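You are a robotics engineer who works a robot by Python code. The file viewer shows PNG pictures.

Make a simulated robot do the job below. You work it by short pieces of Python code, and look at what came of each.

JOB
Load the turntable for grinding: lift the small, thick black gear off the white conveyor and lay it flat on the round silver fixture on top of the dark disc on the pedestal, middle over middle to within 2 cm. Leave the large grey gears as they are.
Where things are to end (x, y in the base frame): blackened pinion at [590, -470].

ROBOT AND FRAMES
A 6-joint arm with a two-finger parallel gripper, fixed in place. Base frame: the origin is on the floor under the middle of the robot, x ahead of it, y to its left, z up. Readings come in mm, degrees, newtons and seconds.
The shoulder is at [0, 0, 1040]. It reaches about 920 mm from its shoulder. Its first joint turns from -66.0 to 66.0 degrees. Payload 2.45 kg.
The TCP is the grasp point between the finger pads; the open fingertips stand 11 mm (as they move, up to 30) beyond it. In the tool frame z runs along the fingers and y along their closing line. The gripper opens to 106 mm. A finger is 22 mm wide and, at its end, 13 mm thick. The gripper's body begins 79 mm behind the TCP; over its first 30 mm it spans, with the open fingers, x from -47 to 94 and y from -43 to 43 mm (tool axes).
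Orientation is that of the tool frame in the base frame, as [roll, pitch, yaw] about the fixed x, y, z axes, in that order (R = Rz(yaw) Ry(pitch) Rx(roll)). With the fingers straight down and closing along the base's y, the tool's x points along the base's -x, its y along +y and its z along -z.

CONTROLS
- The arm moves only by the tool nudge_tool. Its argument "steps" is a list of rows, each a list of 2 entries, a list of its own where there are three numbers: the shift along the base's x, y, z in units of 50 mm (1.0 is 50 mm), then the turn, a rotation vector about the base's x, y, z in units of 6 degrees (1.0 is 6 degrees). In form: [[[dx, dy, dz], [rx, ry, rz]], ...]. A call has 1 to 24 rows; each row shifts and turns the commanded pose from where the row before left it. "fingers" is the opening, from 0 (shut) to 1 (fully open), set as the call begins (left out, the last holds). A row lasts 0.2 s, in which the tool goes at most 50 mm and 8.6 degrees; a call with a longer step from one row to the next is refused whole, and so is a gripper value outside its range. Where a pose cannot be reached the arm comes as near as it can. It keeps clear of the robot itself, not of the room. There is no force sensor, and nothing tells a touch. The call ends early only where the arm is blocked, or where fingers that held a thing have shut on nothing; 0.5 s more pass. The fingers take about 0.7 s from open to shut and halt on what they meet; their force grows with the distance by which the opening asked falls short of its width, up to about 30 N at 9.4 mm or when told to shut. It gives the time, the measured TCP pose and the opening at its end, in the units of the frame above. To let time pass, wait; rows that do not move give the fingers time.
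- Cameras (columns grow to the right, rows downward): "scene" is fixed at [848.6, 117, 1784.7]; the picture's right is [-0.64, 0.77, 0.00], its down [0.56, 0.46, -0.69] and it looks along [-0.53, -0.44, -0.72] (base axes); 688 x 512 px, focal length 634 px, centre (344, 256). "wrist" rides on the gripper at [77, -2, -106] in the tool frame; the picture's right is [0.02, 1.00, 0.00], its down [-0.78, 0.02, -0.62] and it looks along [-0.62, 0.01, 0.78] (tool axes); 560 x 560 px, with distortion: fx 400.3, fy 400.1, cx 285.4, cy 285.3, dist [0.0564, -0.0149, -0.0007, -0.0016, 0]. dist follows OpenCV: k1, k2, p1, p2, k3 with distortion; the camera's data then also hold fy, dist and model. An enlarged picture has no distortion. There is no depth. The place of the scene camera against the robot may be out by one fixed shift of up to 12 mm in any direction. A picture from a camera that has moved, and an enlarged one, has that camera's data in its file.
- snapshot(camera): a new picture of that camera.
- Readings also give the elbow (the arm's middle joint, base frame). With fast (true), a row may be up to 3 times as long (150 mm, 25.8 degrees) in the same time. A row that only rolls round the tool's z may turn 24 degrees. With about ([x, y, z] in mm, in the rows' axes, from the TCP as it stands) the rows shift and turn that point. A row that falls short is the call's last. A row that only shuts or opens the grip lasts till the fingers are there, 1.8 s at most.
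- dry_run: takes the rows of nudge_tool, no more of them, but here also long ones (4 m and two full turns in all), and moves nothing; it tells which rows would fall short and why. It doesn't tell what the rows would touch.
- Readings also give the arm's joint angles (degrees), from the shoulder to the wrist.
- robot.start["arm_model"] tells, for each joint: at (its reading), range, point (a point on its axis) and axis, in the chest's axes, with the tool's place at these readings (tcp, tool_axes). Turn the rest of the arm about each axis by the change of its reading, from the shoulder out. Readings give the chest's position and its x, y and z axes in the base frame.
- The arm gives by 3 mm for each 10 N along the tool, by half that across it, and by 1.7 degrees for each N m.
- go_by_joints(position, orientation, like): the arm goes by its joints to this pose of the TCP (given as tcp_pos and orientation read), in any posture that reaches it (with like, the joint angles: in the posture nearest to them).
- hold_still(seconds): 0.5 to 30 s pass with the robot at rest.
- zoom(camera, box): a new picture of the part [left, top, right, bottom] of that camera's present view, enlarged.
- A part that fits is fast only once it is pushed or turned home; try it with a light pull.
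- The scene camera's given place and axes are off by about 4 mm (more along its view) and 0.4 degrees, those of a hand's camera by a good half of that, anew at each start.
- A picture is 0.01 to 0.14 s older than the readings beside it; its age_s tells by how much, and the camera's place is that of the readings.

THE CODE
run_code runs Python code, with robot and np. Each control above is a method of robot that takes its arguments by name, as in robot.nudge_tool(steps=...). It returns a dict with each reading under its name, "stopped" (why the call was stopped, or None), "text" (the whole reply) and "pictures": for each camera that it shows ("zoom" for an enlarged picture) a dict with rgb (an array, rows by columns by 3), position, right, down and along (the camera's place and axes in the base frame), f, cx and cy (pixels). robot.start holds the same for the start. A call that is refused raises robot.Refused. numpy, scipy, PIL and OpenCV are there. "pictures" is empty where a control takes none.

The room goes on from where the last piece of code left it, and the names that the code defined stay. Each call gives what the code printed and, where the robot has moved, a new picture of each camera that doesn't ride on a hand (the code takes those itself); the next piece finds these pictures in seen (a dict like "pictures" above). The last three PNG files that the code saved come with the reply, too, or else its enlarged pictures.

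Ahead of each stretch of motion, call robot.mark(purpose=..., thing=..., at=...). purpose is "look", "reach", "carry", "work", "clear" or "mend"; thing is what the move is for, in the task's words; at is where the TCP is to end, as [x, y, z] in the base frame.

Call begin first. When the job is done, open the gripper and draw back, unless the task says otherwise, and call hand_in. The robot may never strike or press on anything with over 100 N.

Request:
begin()

```text
The code runs in /workdir/runs/start0.
t: 0.0
tcp_pos: [271.1, 10.5, 1369.5]
orientation: [180.0, 0.0, -179.9]
finger_gap: 105.9
joint angles: [-1.9, 3.2, 0.0, 32.3, 0.0, 90.0, 1.9]
elbow: [14.8, 1.5, 1351.9]
chest position: [0.8, 0.9, 1040.0]
chest axes: [[1.0, 0.0002, 0.0], [-0.0002, 1.0, 0.0], [0.0, 0.0, 1.0]]
at 0 s; pictures: scene
```

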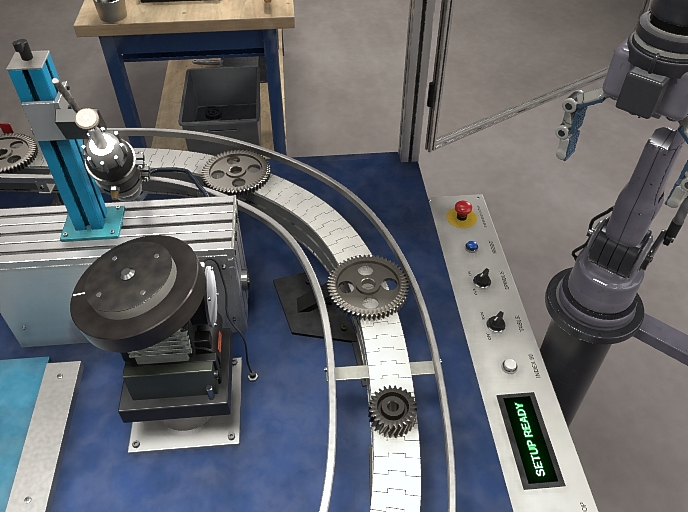

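```python
import json
from PIL import Image
s=robot.start
for k,v in s.items():
    if k!='pictures': print(k,v)
for k,v in s['pictures'].items():
    print(k,{a:b for a,b in v.items() if a!='rgb'})
z1=robot.zoom(camera='scene',box=[335,365,455,455])
z2=robot.zoom(camera='scene',box=[50,215,230,365])
w=robot.snapshot(camera='wrist')
for n,r in (('z1',z1),('z2',z2),('w',w)):
    for k,v in r['pictures'].items():
        print(n,k,v['rgb'].shape,{a:b for a,b in v.items() if a!='rgb'})
        Image.fromarray(v['rgb']).save(n+'.png')
```

```text
stopped None
text t: 0.0
tcp_pos: [271.1, 10.5, 1369.5]
orientation: [180.0, 0.0, -179.9]
finger_gap: 105.9
joint angles: [-1.9, 3.2, 0.0, 32.3, 0.0, 90.0, 1.9]
elbow: [14.8, 1.5, 1351.9]
chest position: [0.8, 0.9, 1040.0]
chest axes: [[1.0, 0.0002, 0.0], [-0.0002, 1.0, 0.0], [0.0, 0.0, 1.0]]
t 0.0
tcp_pos [271.1, 10.5, 1369.5]
orientation [180.0, 0.0, -179.9]
finger_gap 105.9
joint angles [-1.9, 3.2, 0.0, 32.3, 0.0, 90.0, 1.9]
elbow [14.8, 1.5, 1351.9]
chest position [0.8, 0.9, 1040.0]
chest axes [[1.0, 0.0002, 0.0], [-0.0002, 1.0, 0.0], [0.0, 0.0, 1.0]]
arm_model {'at': [-1.94, 3.17, 0.0, 32.34, 0.02, 89.98, 1.92], 'range': [[-64.0, 64.0], [-52.0, 84.0], [0.0, 0.0], [28.0, 167.0], [-164.0, 164.0], [-115.0, 115.0], [-172.0, 172.0]], 'point': [[0.0, 0.0, -115.0], [0.0, 0.0, 0.0], [5.2, 0.2, 93.5], [17.2, 0.6, 311.5], [171.2, 5.8, 554.9], [271.1, 9.2, 554.9], [271.1, 9.2, 490.9]], 'axis': [[0.0, 0.0, -1.0], [0.0, 0.0, 0.0], [0.0, 0.0, 0.0], [0.0, 0.0, 0.0], [0.9994, 0.0338, 0.0], [-0.0338, 0.9994, 0.0004], [0.0003, 0.0004, -1.0]], 'slides': [False, False, False, False, False, False, False], 'tcp': [271.2, 9.3, 328.9], 'tool_axes': [[-1.0, -0.0003, -0.0003], [-0.0003, 1.0, 0.0004], [0.0003, 0.0004, -1.0]]}
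scene {'position': array([ 848.6,  117. , 1784.7]), 'right': array([-0.641 ,  0.7676,  0.    ]), 'down': array([ 0.5564,  0.4646, -0.6889]), 'along': array([-0.5288, -0.4415, -0.7249]), 'f': 633.8, 'cx': 344.0, 'cy': 256.0, 'age_s': 0.1}
wrist {'position': array([ 194.1,    7.2, 1474. ]), 'right': array([-2.210e-02,  9.998e-01,  8.000e-04]), 'down': array([0.7823, 0.0168, 0.6226]), 'along': array([ 0.6225,  0.0144, -0.7825]), 'f': 400.3, 'cx': 285.4, 'cy': 285.3, 'fy': 400.1, 'dist': array([ 0.0564, -0.0149, -0.0007, -0.0016,  0.    ]), 'model': 'radial', 'age_s': 0.112}
z1 zoom (512, 688, 3) {'position': array([ 848.6,  117. , 1784.7]), 'right': array([-0.641 ,  0.7676,  0.    ]), 'down': array([ 0.5564,  0.4646, -0.6889]), 'along': array([-0.5288, -0.4415, -0.7249]), 'f': 3605.4, 'cx': 53.9, 'cy': -620.1, 'age_s': 0.1}
z2 zoom (512, 688, 3) {'position': array([ 848.6,  117. , 1784.7]), 'right': array([-0.641 ,  0.7676,  0.    ]), 'down': array([ 0.5564,  0.4646, -0.6889]), 'along': array([-0.5288, -0.4415, -0.7249]), 'f': 2163.2, 'cx': 1040.3, 'cy': 139.9, 'age_s': 0.1}
w wrist (560, 560, 3) {'position': array([ 194.1,    7.2, 1474. ]), 'right': array([-2.210e-02,  9.998e-01,  8.000e-04]), 'down': array([0.7823, 0.0168, 0.6226]), 'along': array([ 0.6225,  0.0144, -0.7825]), 'f': 400.3, 'cx': 285.4, 'cy': 285.3, 'fy': 400.1, 'dist': array([ 0.0564, -0.0149, -0.0007, -0.0016,  0.    ]), 'model': 'radial', 'age_s': 0.112}
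at 0 s; pictures: z1.png, z2.png, w.png
```

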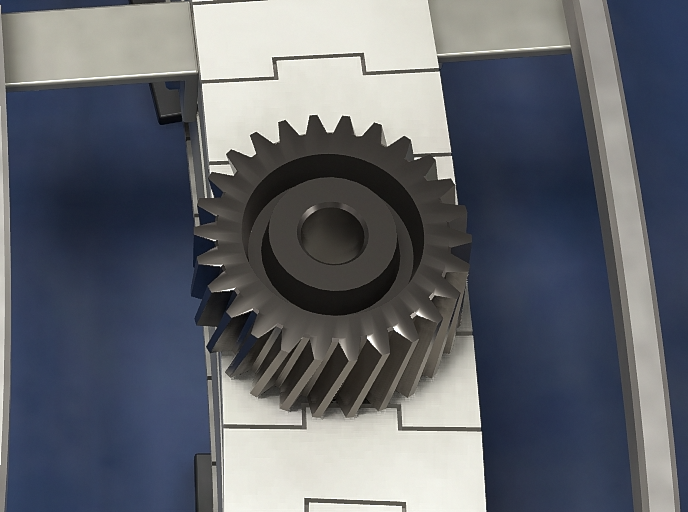

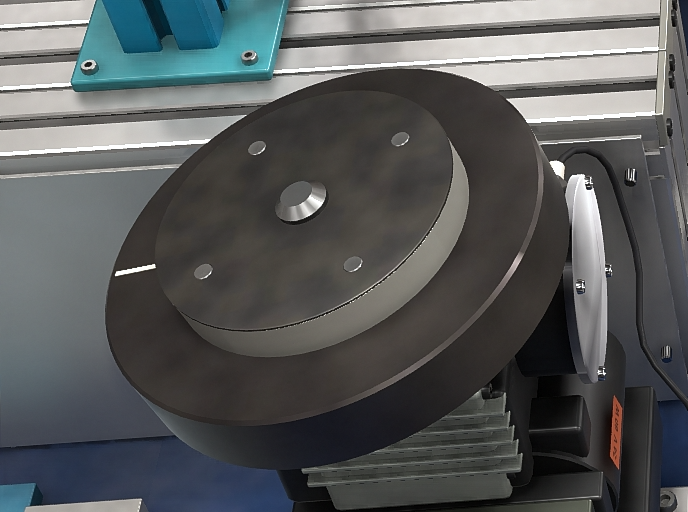

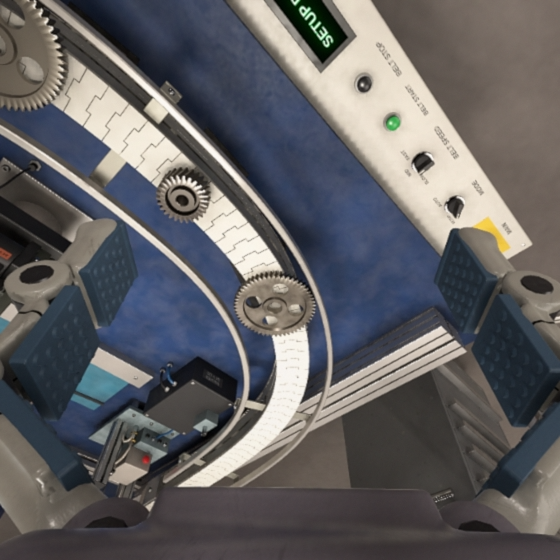

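```python
import cv2
def ray(p,u,v):
    if 'dist' in p and p.get('dist') is not None:
        K=np.array([[p['f'],0,p['cx']],[0,p.get('fy',p['f']),p['cy']],[0,0,1]])
        x,y=cv2.undistortPoints(np.array([[[u,v]]],float),K,np.array(p['dist']))[0,0]
    else:
        x=(u-p['cx'])/p['f'];y=(v-p['cy'])/p.get('fy',p['f'])
    d=x*np.array(p['right'])+y*np.array(p['down'])+np.array(p['along'])
    return np.array(p['position'],float),d/np.linalg.norm(d)
def atz(p,u,v,z):
    o,d=ray(p,u,v);return o+d*(z-o[2])/d[2]
def tri(*rs):
    A=np.zeros((3,3));b=np.zeros(3)
    for o,d in rs:
        M=np.eye(3)-np.outer(d,d);A+=M;b+=M@o
    X=np.linalg.solve(A,b)
    return X,[np.linalg.norm(np.cross(X-o,d)) for o,d in rs]
def proj(p,X):
    X=np.atleast_2d(X)-np.array(p['position'])
    c=np.stack([X@p['right'],X@p['down'],X@p['along']],1)
    if p.get('dist') is not None:
        K=np.array([[p['f'],0,p['cx']],[0,p.get('fy',p['f']),p['cy']],[0,0,1]])
        return cv2.projectPoints(c,np.zeros(3),np.zeros(3),K,np.array(p['dist']))[0][:,0]
    return np.stack([p['cx']+p['f']*c[:,0]/c[:,2],p['cy']+p.get('fy',p['f'])*c[:,1]/c[:,2]],1)
Z1=z1['pictures']['zoom'];Z2=z2['pictures']['zoom'];W0=w['pictures']['wrist'];S0=s['pictures']['scene']
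wz=robot.zoom(camera='wrist',box=[135,147,231,243]);WZ=wz['pictures']['zoom']
print(wz['t'] if 't' in wz else None,{a:b for a,b in WZ.items() if a!='rgb'})
Image.fromarray(WZ['rgb']).save('wz.png')
print(tri(ray(Z1,333,233),ray(W0,182,200)))
for z in range(900,1300,25): print(z,atz(Z2,300,203,z))
z3=robot.zoom(camera='scene',box=[0,20,300,370]);Z3=z3['pictures']['zoom']
Image.fromarray(Z3['rgb']).save('z3.png')
```

```text
None {'position': array([ 194.1,    7.2, 1474. ]), 'right': array([-2.210e-02,  9.998e-01,  8.000e-04]), 'down': array([0.7823, 0.0168, 0.6226]), 'along': array([ 0.6225,  0.0144, -0.7825]), 'f': 2353.0, 'cx': 875.7, 'cy': 806.2, 'age_s': 0.112}
(array([ 444.1435684 , -127.36105463,  980.46484505]), [np.float64(2.0477476498117837), np.float64(2.0477476498116522)])
900 [ 500.4129424  -703.15115481  900.        ]
925 [ 510.25207028 -679.97518683  925.        ]
950 [ 520.09119817 -656.79921886  950.        ]
975 [ 529.93032605 -633.62325088  975.        ]
1000 [ 539.76945394 -610.4472829  1000.        ]
1025 [ 549.60858182 -587.27131492 1025.        ]
1050 [ 559.44770971 -564.09534694 1050.        ]
1075 [ 569.28683759 -540.91937896 1075.        ]
1100 [ 579.12596548 -517.74341099 1100.        ]
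1125 [ 588.96509336 -494.56744301 1125.        ]
1150 [ 598.80422125 -471.39147503 1150.        ]
1175 [ 608.64334913 -448.21550705 1175.        ]
1200 [ 618.48247702 -425.03953907 1200.        ]
1225 [ 628.3216049 -401.8635711 1225.       ]
1250 [ 638.16073279 -378.68760312 1250.        ]
1275 [ 647.99986068 -355.51163514 1275.        ]
at 0 s; pictures: wz.png, z3.png
```

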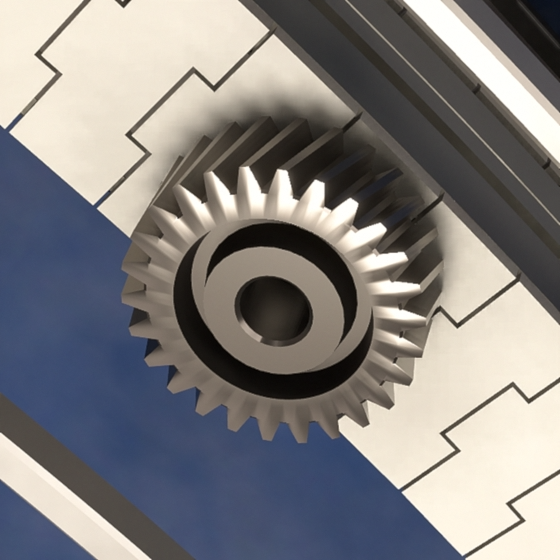

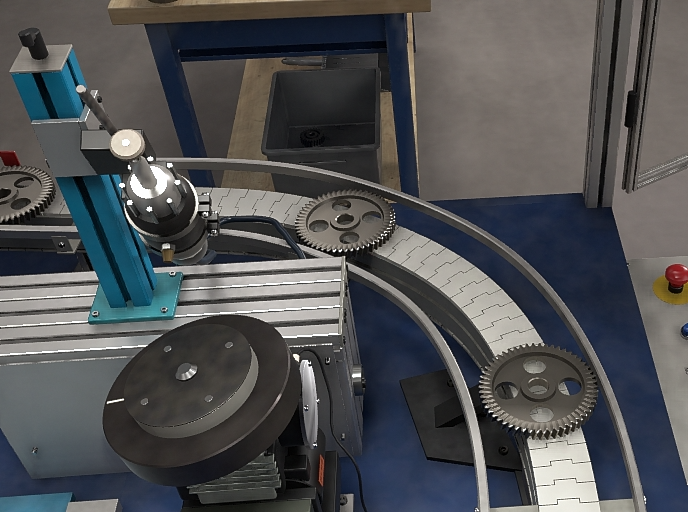

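```python
print('hub',tri(ray(Z1,333,233),ray(WZ,274,310)))
print('seam in',tri(ray(Z1,207,163),ray(WZ,97,206)))
print('seam out',tri(ray(Z1,451,155),ray(WZ,274,31)))
print('seam in2',tri(ray(Z1,201,82),ray(WZ,8,130)))
print('notch',tri(ray(Z1,275,78),ray(WZ,59,74)),tri(ray(Z1,275,58),ray(WZ,37,55)))
print('notch3',tri(ray(Z1,305,427),ray(WZ,458,450)),tri(ray(Z1,400,428),ray(WZ,531,399)))
print('notch4',tri(ray(Z1,305,427),ray(WZ,458,450)),tri(ray(Z1,400,428),ray(WZ,458,326)))
tipsZ=[(314,116),(346,117),(379,124),(409,138),(434,156),(453,180),(466,208),(470,240),(467,270),(455,298),(437,323),(414,341),(385,353),(352,360),(319,359),(285,351),(255,336),(230,316),(210,290),(198,261),(194,232),(198,202),(209,175),(228,151),(253,133),(282,121)]
tipsW=[(245,167),(283,170),(320,181),(354,200),(383,227),(405,257),(419,290),(424,322),(421,353),(410,381),(392,406),(366,425),(336,438),(303,442),(268,440),(233,430),(200,414),(170,391),(146,363),(130,332),(122,299),(123,266),(134,235),(152,207),(178,186),(210,172)]
def circ(P):
    P=np.array(P)[:,:2];A=np.c_[2*P,np.ones(len(P))];c=np.linalg.lstsq(A,(P**2).sum(1),rcond=None)[0]
    r=np.sqrt(c[2]+c[0]**2+c[1]**2);return c[:2].round(1),round(r,1),np.std(np.linalg.norm(P-c[:2],axis=1)).round(2)
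for z in (970,975,980,985):
    print(z,circ([atz(Z1,*t,z) for t in tipsZ]),circ([atz(WZ,*t,z) for t in tipsW]))
for z in (1135,1145,1155):
    P=[atz(Z2,*t,z) for t in [(257,148),(400,139),(353,264),(204,271)]]
    print(z,np.mean(P,0),circ(P),circ([atz(Z2,*t,z) for t in [(453,160),(435,225),(380,283),(300,323),(240,330),(180,308),(156,260),(370,91),(430,112)]]))
```

```text
hub (array([ 444.3696504 , -127.11083786,  980.89339166]), [np.float64(2.1615318227549567), np.float64(2.1615318227550424)])
seam in (array([ 433.82402489, -174.01354967,  950.33798649]), [np.float64(2.67182091014122), np.float64(2.671820910141254)])
seam out (array([ 390.60064899, -125.99437994,  950.91295464]), [np.float64(2.433279194851863), np.float64(2.433279194851858)])
seam in2 (array([ 415.36432703, -190.86914627,  950.50372971]), [np.float64(2.425237406784036), np.float64(2.4252374067838716)])
notch (array([ 401.66491788, -176.3364768 ,  950.72766154]), [np.float64(2.361776296325894), np.float64(2.3617762963259215)]) (array([ 397.03665461, -180.06396497,  951.44757413]), [np.float64(2.219320455288565), np.float64(2.219320455288642)])
notch3 (array([486.86183773, -96.45326678, 971.84223616]), [np.float64(8.690737265316944), np.float64(8.690737265317013)]) (array([472.254694  , -78.01432234, 972.36523846]), [np.float64(9.12163671534461), np.float64(9.121636715344621)])
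notch4 (array([486.86183773, -96.45326678, 971.84223616]), [np.float64(8.690737265316944), np.float64(8.690737265317013)]) (array([462.62381065, -90.53888375, 951.37870452]), [np.float64(2.050791307555737), np.float64(2.0507913075556585)])
970 (array([ 439.1, -132.7]), np.float64(35.2), np.float64(0.2)) (array([ 449.6, -127.8]), np.float64(35.2), np.float64(0.19))
975 (array([ 441.6, -131.1]), np.float64(35.0), np.float64(0.2)) (array([ 447. , -126.5]), np.float64(34.8), np.float64(0.19))
980 (array([ 444.1, -129.6]), np.float64(34.8), np.float64(0.2)) (array([ 444.5, -125.2]), np.float64(34.5), np.float64(0.19))
985 (array([ 446.6, -128.1]), np.float64(34.6), np.float64(0.2)) (array([ 442. , -123.8]), np.float64(34.1), np.float64(0.19))
1135 [ 592.07723907 -483.59230072 1135.        ] (array([ 591.7, -483.3]), np.float64(44.4), np.float64(3.1)) (array([ 592.4, -487.3]), np.float64(63.1), np.float64(2.99))
1145 [ 596.02556539 -474.34815264 1145.        ] (array([ 595.6, -474.1]), np.float64(43.7), np.float64(3.05)) (array([ 596.4, -478. ]), np.float64(62.2), np.float64(2.95))
1155 [ 599.9738917  -465.10400456 1155.        ] (array([ 599.6, -464.8]), np.float64(43.0), np.float64(3.0)) (array([ 600.3, -468.7]), np.float64(61.2), np.float64(2.9))
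at 0 s; pictures: none, as the robot has not moved
```

```python
z4=robot.zoom(camera='scene',box=[75,235,190,325]);Z4=z4['pictures']['zoom']
Image.fromarray(Z4['rgb']).resize((1376,1024),Image.LANCZOS).save('z4.png')
print({a:b for a,b in Z4.items() if a!='rgb'})
for t in [(257,148),(400,139),(353,264),(204,271)]: print(atz(Z2,*t,1145))
for t in [(453,160),(435,225),(380,283),(300,323),(240,330),(180,308),(156,260),(370,91),(430,112)]: print(atz(Z2,*t,1145), np.linalg.norm(atz(Z2,*t,1145)[:2]-[596,-474.3]))
```

```text
{'position': array([ 848.6,  117. , 1784.7]), 'right': array([-0.641 ,  0.7676,  0.    ]), 'down': array([ 0.5564,  0.4646, -0.6889]), 'along': array([-0.5288, -0.4415, -0.7249]), 'f': 3605.4, 'cx': 1547.2, 'cy': 119.5, 'age_s': 0.1}
[ 589.53934807 -514.10940746 1145.        ]
[ 549.06276386 -473.51565828 1145.        ]
[ 603.22186193 -434.25409402 1145.        ]
[ 642.27828769 -475.51345079 1145.        ]
[ 542.78908984 -447.71901461 1145.        ] 59.480666975949504
[ 569.96632756 -425.73197055 1145.        ] 55.10540431839468
[ 602.56375544 -418.58213804 1145.        ] 56.10314631428459
[ 634.33063239 -426.04035054 1145.        ] 61.62979106013285
[ 650.88542012 -440.61478307 1145.        ] 64.39800603270444
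[ 659.06633113 -467.01267954 1145.        ] 63.485960346858555
[ 650.88213756 -494.49098116 1145.        ] 58.47841262563217
[ 539.49038059 -505.1391019  1145.        ] 64.37691583062828
[ 531.3190143  -476.27718418 1145.        ] 64.71119817237464
at 0 s; pictures: z4.png
```

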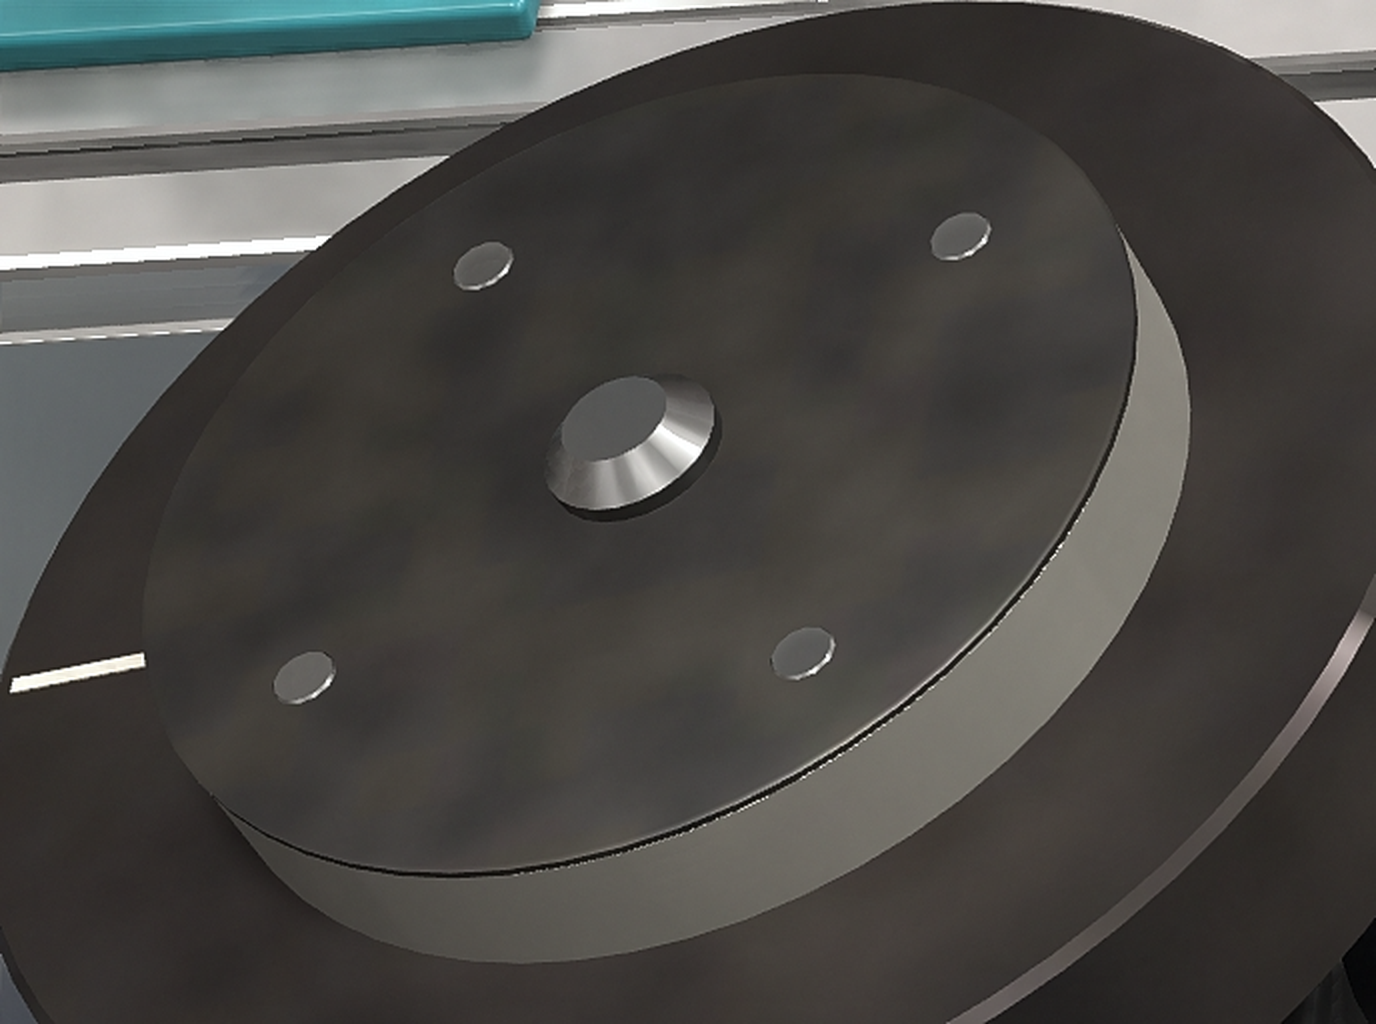

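```python
from scipy.optimize import least_squares
from scipy.spatial.transform import Rotation as Rot
h=lambda L:[((u+.5)/2-.5,(v+.5)/2-.5) for u,v in L]
bolts=h([(483,265),(961,235),(803,652),(304,676)])
rim=h([(1136,310),(1120,425),(1062,538),(985,630),(900,704),(790,780),(680,830),(570,862),(450,873),(330,857),(250,822),(160,700),(143,600),(175,475),(830,73),(950,88),(1050,143),(1110,215),(700,88),(560,137)])
def onplane(p,uv,P0,n):
    o,d=ray(p,*uv);return o+d*((P0-o)@n)/(d@n)
def res(x,z=1145):
    R=Rot.from_rotvec([x[2],x[3],0]).as_matrix();n=R[:,2];C=np.array([x[0],x[1],z])
    r=[]
    for i,b in enumerate(bolts):
        a=x[6]-i*np.pi/2
        r+=list(proj(Z4,C+R@np.array([x[4]*np.cos(a),x[4]*np.sin(a),0.5]))[0]-b)
    for q in rim: r.append(4*(np.linalg.norm(onplane(Z4,q,C,n)-C)-x[5]))
    return r
for z in (1135,1145,1155):
    f=least_squares(res,[596,-474,0,0,44,62,-np.pi/2],args=(z,))
    print(z,f.x.round(3),Rot.from_rotvec([f.x[2],f.x[3],0]).as_matrix()[:,2].round(3),np.degrees(f.x[2:4]),np.std(f.fun))
z5=robot.zoom(camera='scene',box=[40,220,300,460]);Image.fromarray(z5['pictures']['zoom']['rgb']).resize((1376,1024),Image.LANCZOS).save('z5.png')
z6=robot.zoom(camera='scene',box=[0,30,220,250]);Image.fromarray(z6['pictures']['zoom']['rgb']).resize((1376,1024),Image.LANCZOS).save('z6.png')
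Z6=z6['pictures']['zoom']
```

```text
1135 [ 5.92448e+02 -4.83399e+02  1.24000e-01  1.41000e-01  4.57940e+01
  6.22350e+01 -1.75500e+00] [ 0.14  -0.123  0.982] [7.10428957 8.07034543] 1.116505539981434
1145 [ 5.96391e+02 -4.74157e+02  1.24000e-01  1.41000e-01  4.50890e+01
  6.12770e+01 -1.75500e+00] [ 0.14  -0.123  0.982] [7.10578522 8.07069359] 1.0988826706996044
1155 [ 6.00334e+02 -4.64915e+02  1.24000e-01  1.41000e-01  4.43850e+01
  6.03200e+01 -1.75500e+00] [ 0.14  -0.123  0.982] [7.10735544 8.071068  ] 1.0812527694833953
at 0 s; pictures: z5.png, z6.png
```

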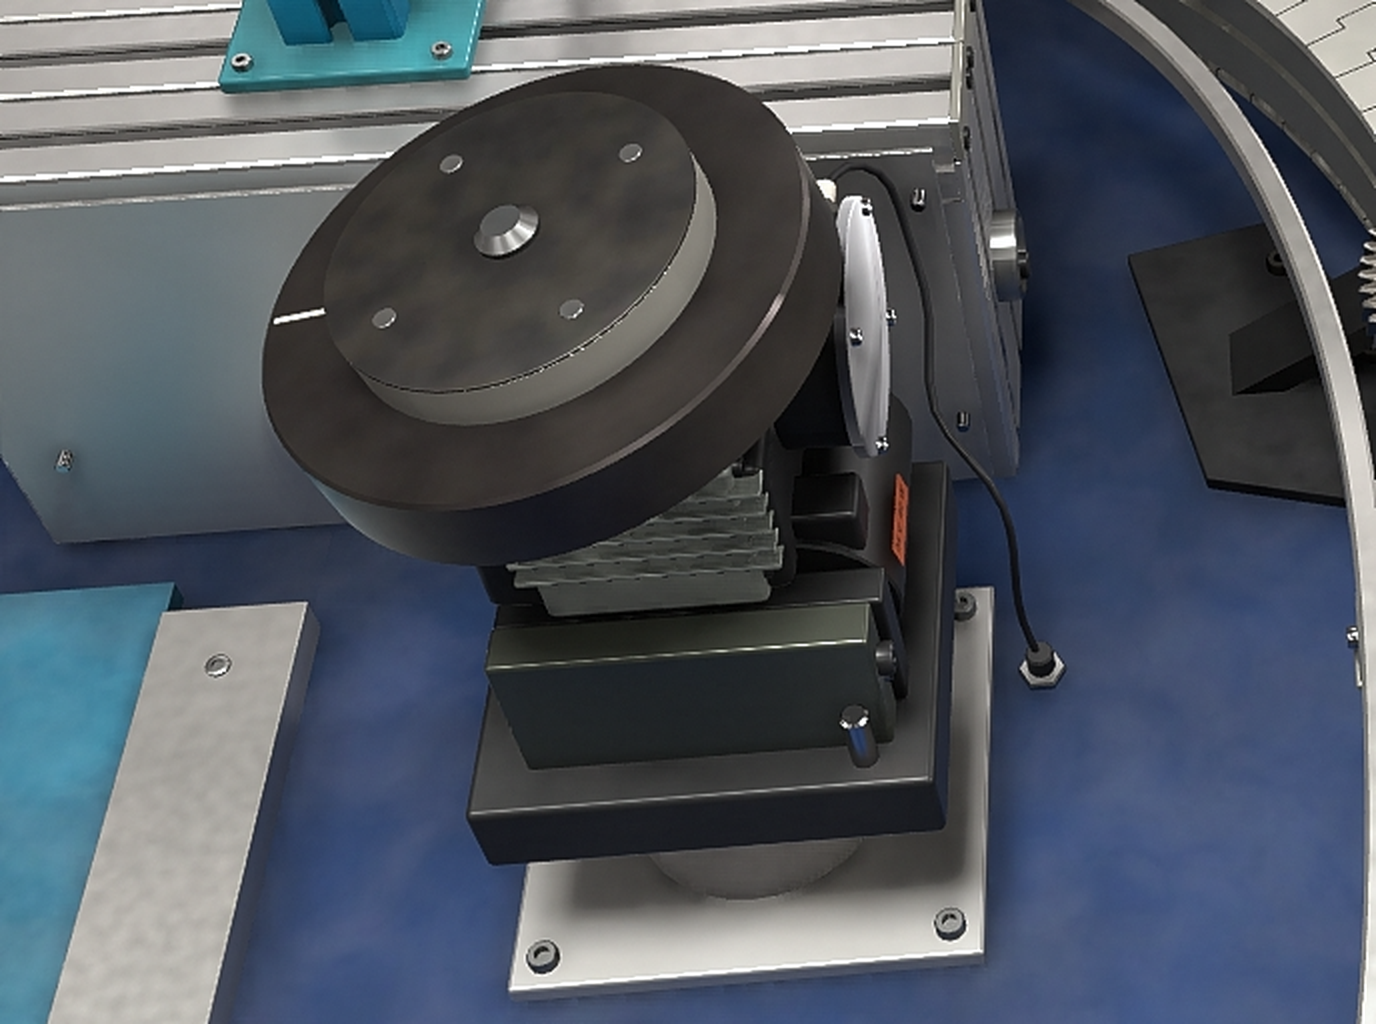

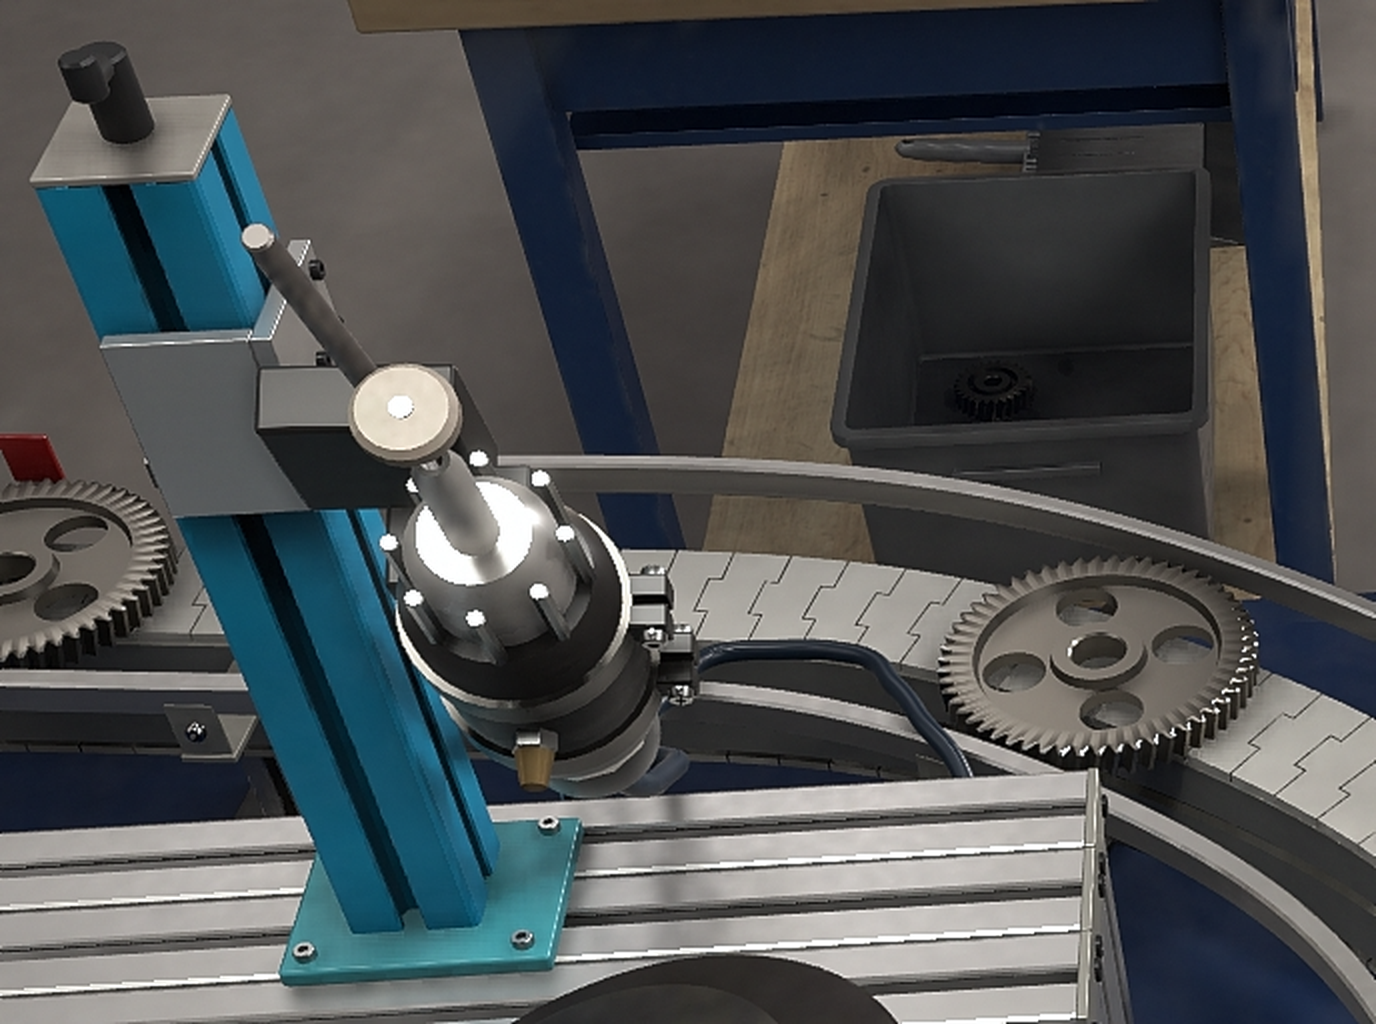

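```python
def Rof(o): return Rot.from_euler('xyz',o,degrees=True).as_matrix()
R0=Rof(s['orientation']);T0=np.array(s['tcp_pos'])
def aty(p,uv,y):
    o,d=ray(p,*uv);o=R0.T@(o-T0);d=R0.T@d
    return (o+d*(y-o[1])/d[1]).round(1)
print('left pad',[aty(W0,q,-53) for q in [(125,224),(138,278),(107,326),(85,272)]])
print('right pad',[aty(W0,q,53) for q in [(449,232),(435,284),(463,333),(486,279)]])
z7=robot.zoom(camera='scene',box=[520,0,688,230]);Image.fromarray(z7['pictures']['zoom']['rgb']).resize((1376,1024),Image.LANCZOS).save('z7.png')
z8=robot.zoom(camera='scene',box=[290,330,490,480]);Z8=z8['pictures']['zoom'];Image.fromarray(Z8['rgb']).resize((1376,1024),Image.LANCZOS).save('z8.png')
w2=robot.zoom(camera='wrist',box=[60,60,290,290]);W2=w2['pictures']['zoom'];Image.fromarray(W2['rgb']).resize((1120,1120),Image.LANCZOS).save('w2.png')
```

```text
left pad [array([ 10.7, -53. ,   9. ]), array([-10.2, -53. ,   8. ]), array([ -6.3, -53. , -20.1]), array([ 14. , -53. , -21.1])]
right pad [array([ 8.1, 53. , 12. ]), array([-12.4,  53. ,  10. ]), array([-10.2,  53. , -17. ]), array([ 10.7,  53. , -17.1])]
at 0 s; pictures: z7.png, z8.png, w2.png
```

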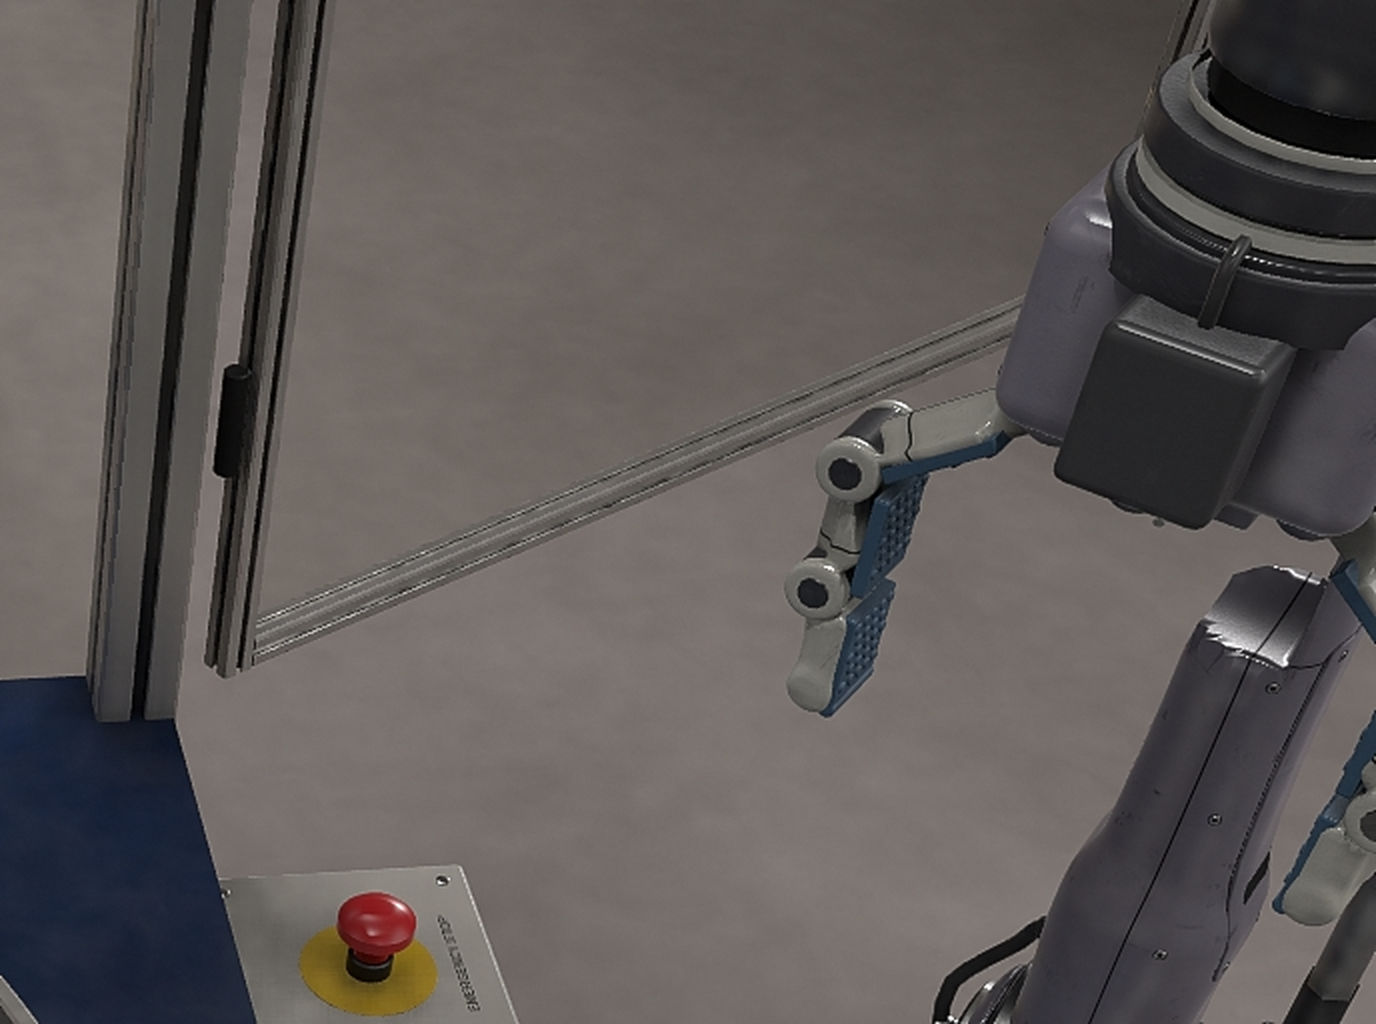

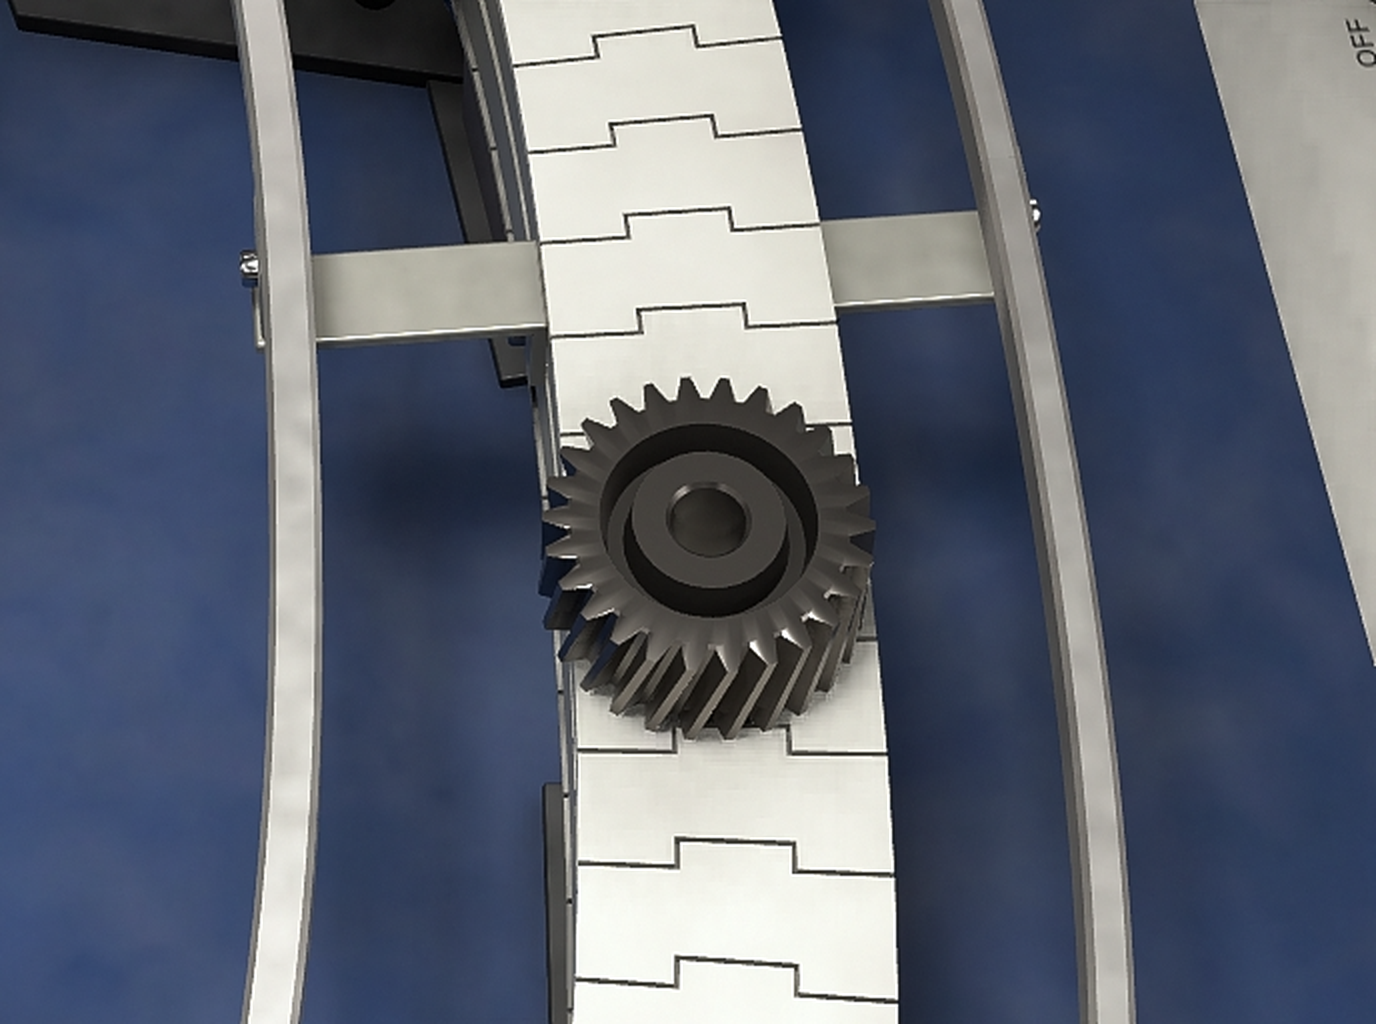

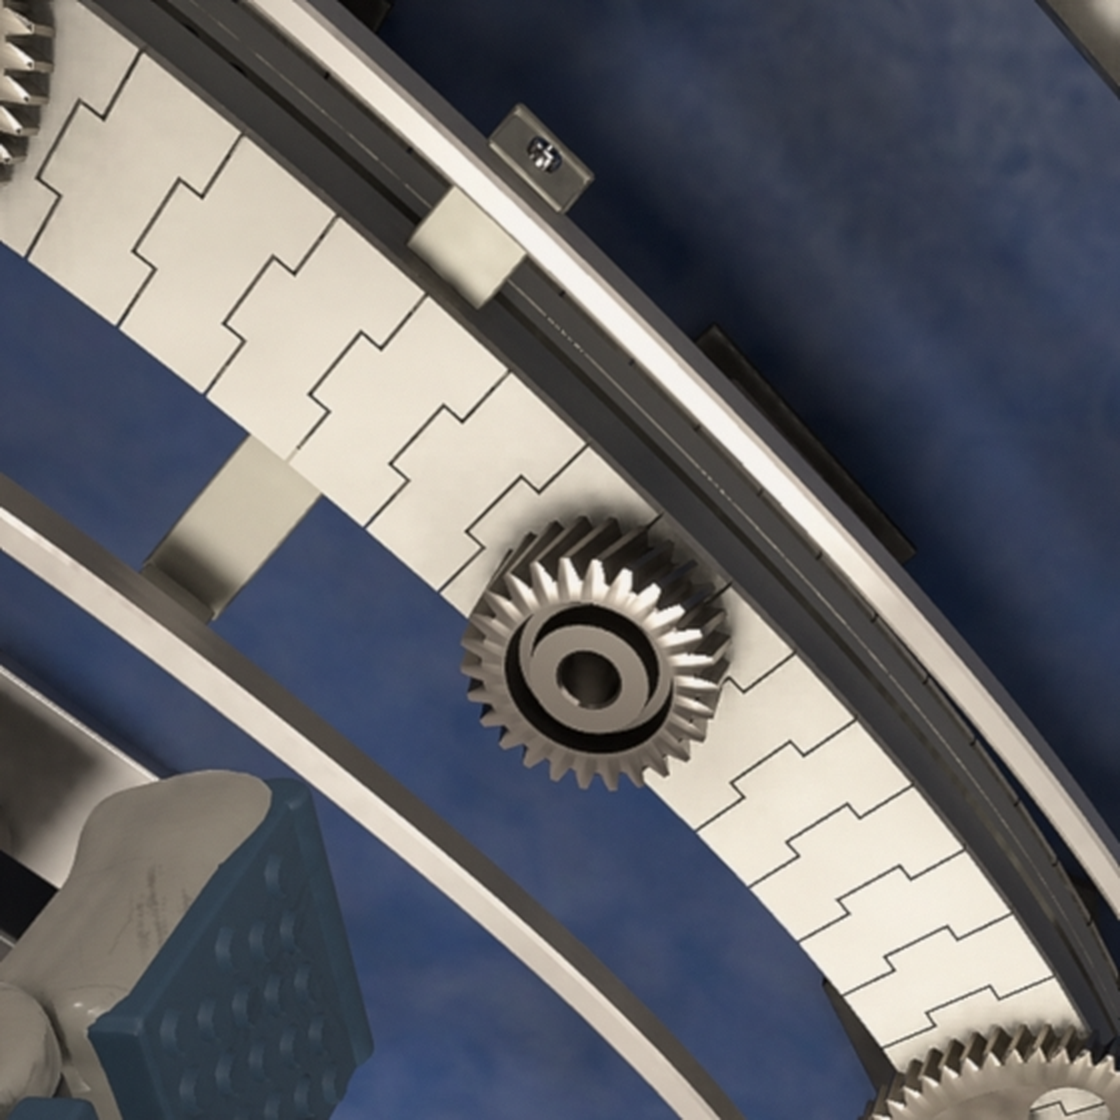

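```python
G=np.array([444.4,-127.,981])
bd=np.array([433.8-415.4,-174+190.9]);bd/=np.linalg.norm(bd);bn=np.array([-bd[1],bd[0]]);print(np.degrees(np.arctan2(bd[1],bd[0])))
def loc(P): return np.array([(P[:2]-G[:2])@bd,(P[:2]-G[:2])@bn]).round(1)
for z in (945,955,965,975):
    print(z,'outer',[loc(atz(Z8,*q,z)) for q in h([(1022,300),(1062,540),(1095,780)])],[loc(atz(W2,*q,z)) for q in h([(535,232),(690,383),(850,560)])])
    print(z,'inner',[loc(atz(Z8,*q,z)) for q in h([(291,300),(296,540),(292,780)])],[loc(atz(W2,*q,z)) for q in h([(180,657),(400,838),(600,1020)])])
print(tri(ray(Z8,*h([(1036,212)])[0]),ray(W2,*h([(544,153)])[0])))
print(tri(ray(S0,367,285),ray(W0,8,50)), atz(S0,367,285,968), atz(S0,236,171,968))
def toolR(head,lean,up=True):
    a,l=np.radians([head,lean])
    z=np.array([np.sin(l)*np.cos(a),np.sin(l)*np.sin(a),-np.cos(l)])
    x=np.array([np.cos(l)*np.cos(a),np.cos(l)*np.sin(a),np.sin(l)])*(1 if up else -1)
    return np.stack([x,np.cross(z,x),z],1)
Rf=Rot.from_rotvec([.124,.141,0]).as_matrix();nf=Rf[:,2]
def ik(P,R):
    Wc=P-226*R[:,2]-np.array([.8,.9,1040])
    a=np.arctan2(Wc[1],Wc[0]);r=np.hypot(*Wc[:2])-100;dz=Wc[2];D=np.hypot(r,dz)
    if D>599.9: return None,D
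    b=np.arctan2(r,dz);j2=b-np.arccos((312**2+D*D-288**2)/(2*312*D));j3=b+np.arccos((288**2+D*D-312**2)/(2*288*D))
    M=Rot.from_euler('z',-a).as_matrix()@R
    zt=M[:,2];j5=np.arccos(zt[0]);j4=np.arctan2(zt[1],-zt[2])
    N=(Rot.from_euler('x',j4)*Rot.from_euler('y',j5-np.pi/2)).as_matrix()@np.diag([-1,1,-1])
    Q=N.T@M;j6=np.arctan2(Q[1,0],Q[0,0])
    return np.degrees([-a,j2,j3,j4,j5,j6]).round(1),round(D)
print(ik(T0,R0))
F=np.array([594,-472,1145.])
for lean in (45,50,55,60):
    for head in (-60,-50,-38,-28,-18):
        R=Rf@toolR(head,lean);print('place',lean,head,ik(F+nf*20-5*R[:,2],R),ik(F+nf*45-15*R[:,2],R)[1])
for head in (-60,-40,-16,0,20,42):
    R=toolR(head,55);print('pick',head,ik(G-[0,0,10],R))
```

```text
42.56679894526275
945 outer [array([-75.1,  79.2]), array([-13.8,  78.7]), array([42.4, 76.8])] [array([-81.2,  68.7]), array([-30. ,  69.4]), array([32.6, 65.9])]
945 inner [array([-82.9, -86.9]), array([-21.6, -87.9]), array([ 34.5, -90.7])] [array([ -74.9, -101.2]), array([   4. , -103.4]), array([  90. , -111.1])]
955 outer [array([-68.7,  77.2]), array([-8.1, 76.7]), array([47.4, 74.8])] [array([-81.4,  72.4]), array([-31.2,  73.2]), array([30.2, 69.7])]
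955 inner [array([-76.4, -87. ]), array([-15.9, -88. ]), array([ 39.6, -90.7])] [array([-75.3, -94.2]), array([  2.2, -96.3]), array([  86.5, -104. ])]
965 outer [array([-62.3,  75.1]), array([-2.4, 74.6]), array([52.4, 72.7])] [array([-81.7,  76.2]), array([-32.4,  77. ]), array([27.8, 73.5])]
965 inner [array([-69.9, -87.1]), array([-10.1, -88. ]), array([ 44.7, -90.8])] [array([-75.6, -87.2]), array([  0.3, -89.3]), array([ 83.1, -96.8])]
975 outer [array([-55.9,  73. ]), array([ 3.2, 72.6]), array([57.4, 70.7])] [array([-81.9,  80. ]), array([-33.6,  80.7]), array([25.4, 77.4])]
975 inner [array([-63.4, -87.2]), array([ -4.3, -88.1]), array([ 49.8, -90.8])] [array([-76. , -80.2]), array([ -1.5, -82.3]), array([ 79.6, -89.6])]
(array([ 318.08244535, -126.44371598,  951.80724991]), [np.float64(1.8460010234169304), np.float64(1.8460010234170512)])
(array([ 281.28705956, -298.96472325,  964.96798802]), [np.float64(8.246426106279536), np.float64(8.24642610627962)]) [ 280.0324867  -306.65549367  968.        ] [ 210.49620446 -702.40826876  968.        ]
(array([-2. ,  3.2, 32.1,  0. , 90. ,  1.9]), 581)
place 45 -60 (None, np.float64(629.9330816980458)) 646.654996880337
place 45 -50 (None, np.float64(622.0890346148166)) 638.6953100863453
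place 45 -38 (None, np.float64(618.8509357791713)) 635.4083712988781
place 45 -28 (None, np.float64(621.4482188814068)) 638.0402389090312
place 45 -18 (None, np.float64(628.7422626548132)) 645.4375400979384
place 50 -60 (None, np.float64(611.1525665161512)) 626.9490528026964
place 50 -50 (None, np.float64(602.4236266860449)) 618.0875154209548
place 50 -38 (array([ 38.9,  56.1,  63.3,   1.3,  50.8, 178.9]), 599) 614.4248785462447
place 50 -28 (None, np.float64(601.710467114902)) 617.3580344311326
place 50 -18 (None, np.float64(609.8292933204312)) 625.5953147893296
place 55 -60 (array([  32.3,   52.3,   70.3,  -27.1,   52.7, -144.7]), 593) 607.4257663328628
place 55 -50 (array([  35.2,   47.1,   74.4,  -15.4,   47.8, -160. ]), 583) 598
place 55 -38 (array([ 38.9,  45.4,  75.8,   1.4,  45.8, 178.8]), 579) 594
place 55 -28 (array([ 42. ,  46.8,  74.8,  15.4,  47.6, 161.2]), 582) 597
place 55 -18 (array([ 44.9,  51.5,  71.2,  27.3,  52.4, 145.8]), 591) 605.9394522490813
place 60 -60 (array([  31.8,   45.5,   79. ,  -31.3,   49. , -141.7]), 575) 588
place 60 -50 (array([  34.9,   41.7,   81.6,  -18.2,   43.3, -157.8]), 564) 578
place 60 -38 (array([ 38.9,  40.3,  82.5,   1.6,  40.8, 178.7]), 560) 573
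place 60 -28 (array([ 42.2,  41.5,  81.9,  18.1,  43. , 159.2]), 563) 577
place 60 -18 (array([ 45.4,  45. ,  79.6,  31.4,  48.5, 142.8]), 573) 587
pick -60 (array([  -5.3,   16.8,  145.7,  -52.4,   70. , -104.8]), 260)
pick -40 (array([   1.7,    9.9,  149. ,  -41.5,   50. , -126. ]), 211)
pick -16 (array([ 16.1,   6.1, 150.1,   0.2,  35. , 179.8]), 187)
pick 0 (array([ 26.3,   7.9, 149.6,  32.3,  42.8, 139.2]), 198)
pick 20 (array([ 35.3,  13.9, 147.3,  49.6,  62.2, 111.6]), 238)
pick 42 (array([ 39.4,  22.6, 142.2,  54.7,  83. ,  94.9]), 302)
at 0 s; pictures: none, as the robot has not moved
```

```python
from scipy.spatial.transform import Slerp
def rows_from(poses,P0,Rr0):
    out=[]
    for P,R in poses:
        out.append([((P-P0)/50).tolist(),(np.degrees(Rot.from_matrix(R@Rr0.T).as_rotvec())/6).tolist()]);P0,Rr0=P,R
    return out
def ease(n,a=0.2):
    t=(np.arange(n)+.5)/n;v=np.minimum(1,np.minimum(t,1-t)/a);return np.cumsum(v)/v.sum()
def chk(rows): return max(np.linalg.norm(r[0])*50 for r in rows),max(np.linalg.norm(r[1])*6 for r in rows)
LEAN=58
Rg=toolR(-40,LEAN);Rp=Rf@toolR(-50,LEAN)
hd=np.array([np.cos(np.radians(-40)),np.sin(np.radians(-40)),0])
Pg=np.array([G[0],G[1],978])-9*hd
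Ppre=Pg-40*hd+[0,0,65]
path1=[(T0+(Ppre-T0)*u,toolR(-179.9+139.9*u,LEAN*u**1.3)) for u in ease(24,.15)]
r1=rows_from(path1,T0,R0);print(chk(r1))
for P,R in path1[::2]+path1[-1:]: print(P.round(),ik(P,R))
print(robot.dry_run(steps=r1)['text'])
off=Rg.T@(np.array([G[0],G[1],951])-Pg)
Pp=F-Rp@off
key=[path1[5],path1[11],path1[17],path1[23],(Pg,Rg),(Pg+[0,0,100],Rg),(np.array([500,-300,1210.]),Rp),(Pp+nf*40+[-50,60,0],Rp),(Pp+nf*25,Rp),(Pp,Rp)]
for P,R in key: print(P.round(),ik(P,R))
print(robot.dry_run(steps=rows_from(key,T0,R0))['text'])
```

```text
(np.float64(18.056188072801255), np.float64(7.700281380543667))
[ 272.   10. 1367.] (array([-1.9,  2.8, 33. ,  0. , 90.1,  0.8]), 579)
[ 279.    4. 1350.] (array([-0.8,  0.5, 39.1, -0.2, 91.5, -7.8]), 566)
[ 292.   -6. 1318.] (array([ -0.1,  -0.8,  48.4,  -2. ,  94.9, -22.1]), 545)
[ 306.  -17. 1286.] (array([ -0.9,  -1. ,  57. ,  -5.7,  98. , -35.4]), 525)
[ 319.  -27. 1254.] (array([ -2.7,  -0.9,  65.3, -11.1, 100.2, -47.8]), 503)
[ 332.  -37. 1222.] (array([ -5.1,  -1.3,  73.5, -17.7, 100.7, -59.8]), 477)
[ 346.  -48. 1190.] (array([ -7.7,  -2.6,  81.9, -25.1,  99.2, -71.2]), 445)
[ 359.  -58. 1158.] (array([-10.1,  -4.7,  90.6, -32.5,  95.2, -81.9]), 405)
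[ 372.  -68. 1126.] (array([-11.8,  -7.5,  99.7, -39.5,  88.4, -91.9]), 357)
[ 385.  -79. 1094.] (array([ -11.9,  -10.5,  109.6,  -45.3,   78.4, -101.2]), 301)
[ 399.  -89. 1063.] (array([  -9.4,  -12.2,  120.8,  -48.8,   64.8, -110.4]), 240)
[ 406.  -95. 1045.] (array([  -6.4,  -11.6,  128.4,  -49.1,   55.1, -116.4]), 206)
[ 407.  -96. 1043.] (array([  -5.9,  -11.4,  129.5,  -49. ,   53.8, -117.2]), 202)
every row is in reach
[ 299.  -11. 1302.] (array([ -0.3,  -1. ,  52.8,  -3.6,  96.5, -28.9]), 535)
[ 339.  -43. 1206.] (array([ -6.4,  -1.8,  77.7, -21.3, 100.2, -65.6]), 462)
[ 379.  -74. 1110.] (array([-12.1,  -9. , 104.5, -42.6,  83.9, -96.6]), 329)
[ 407.  -96. 1043.] (array([  -5.9,  -11.4,  129.5,  -49. ,   53.8, -117.2]), 202)
[ 438. -121.  978.] (array([  -0.2,    8.8,  150.5,  -45.9,   49.6, -122.1]), 198)
[ 438. -121. 1078.] (array([  -0.2,  -10.4,  121.2,  -45.9,   49.6, -122.1]), 247)
[ 500. -300. 1210.] (array([  23.4,    7.9,   87.2,  -27. ,   49.4, -144.1]), 462)
[ 548. -413. 1212.] (array([  32.7,   27.2,   80.4,  -19.1,   45.8, -155.7]), 537)
[ 596. -472. 1198.] (array([  34.9,   46.9,   70.2,  -17.1,   45.1, -158.7]), 588)
[ 592. -469. 1173.] (array([  34.9,   42.7,   78.6,  -17.1,   45.1, -158.6]), 571)
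every row is in reach
at 0 s; pictures: scene
```

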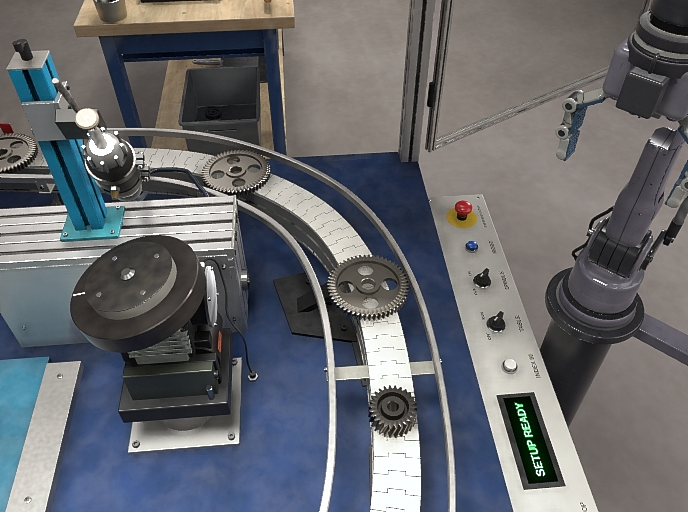

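```python
print('panel',tri(ray(S0,526,489),ray(W0,321,71)))
LEAN=60
Rg=toolR(-40,LEAN);Rp=Rf@toolR(-50,LEAN)
Ppre=Pg-40*hd+[0,0,55]
path1=[(T0+(Ppre-T0)*u,toolR(-179.9+139.9*u,LEAN*u**1.5)) for u in ease(24,.15)]
r1=rows_from(path1,T0,R0);print(chk(r1))
d=robot.dry_run(steps=r1)['text'];print(d)
assert 'every row' in d
robot.mark(purpose='reach',thing='small, thick black gear',at=Ppre.round(1).tolist())
r=robot.nudge_tool(steps=r1,fingers=1.0);print(r['text'],Ppre,Rot.from_matrix(Rg).as_euler('xyz',degrees=True))
cmdP,cmdR=path1[-1]
Wa=robot.snapshot(camera='wrist')['pictures']['wrist'];Image.fromarray(Wa['rgb']).resize((1120,1120),Image.LANCZOS).save('wa.png')
print(proj(Wa,G)*2)
```

```text
panel (array([324.74671335,  65.55796427, 776.81004829]), [np.float64(0.3747931108473364), np.float64(0.3747931108473657)])
(np.float64(18.49021656774914), np.float64(7.975175860912232))
every row is in reach
t: 5.3
tcp_pos: [406.4, -97.6, 1032.4]
orientation: [180.0, -59.8, -40.1]
finger_gap: 105.9
joint angles: [-6.2, -8.6, 0.0, 134.6, -51.2, 53.3, -115.7]
elbow: [-43.3, -3.6, 1349.2]
joints allow a turn about the tool's z of: [280.0, -50.0]
chest position: [0.8, 0.9, 1040.0]
chest axes: [[1.0, 0.0, 0.0], [0.0, 1.0, 0.0], [0.0, 0.0, 1.0]] [ 406.86382229  -95.50340713 1033.        ] [180. -60. -40.]
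[[561.40079542 443.5385959 ]]
at 5 s; pictures: scene, wa.png
```

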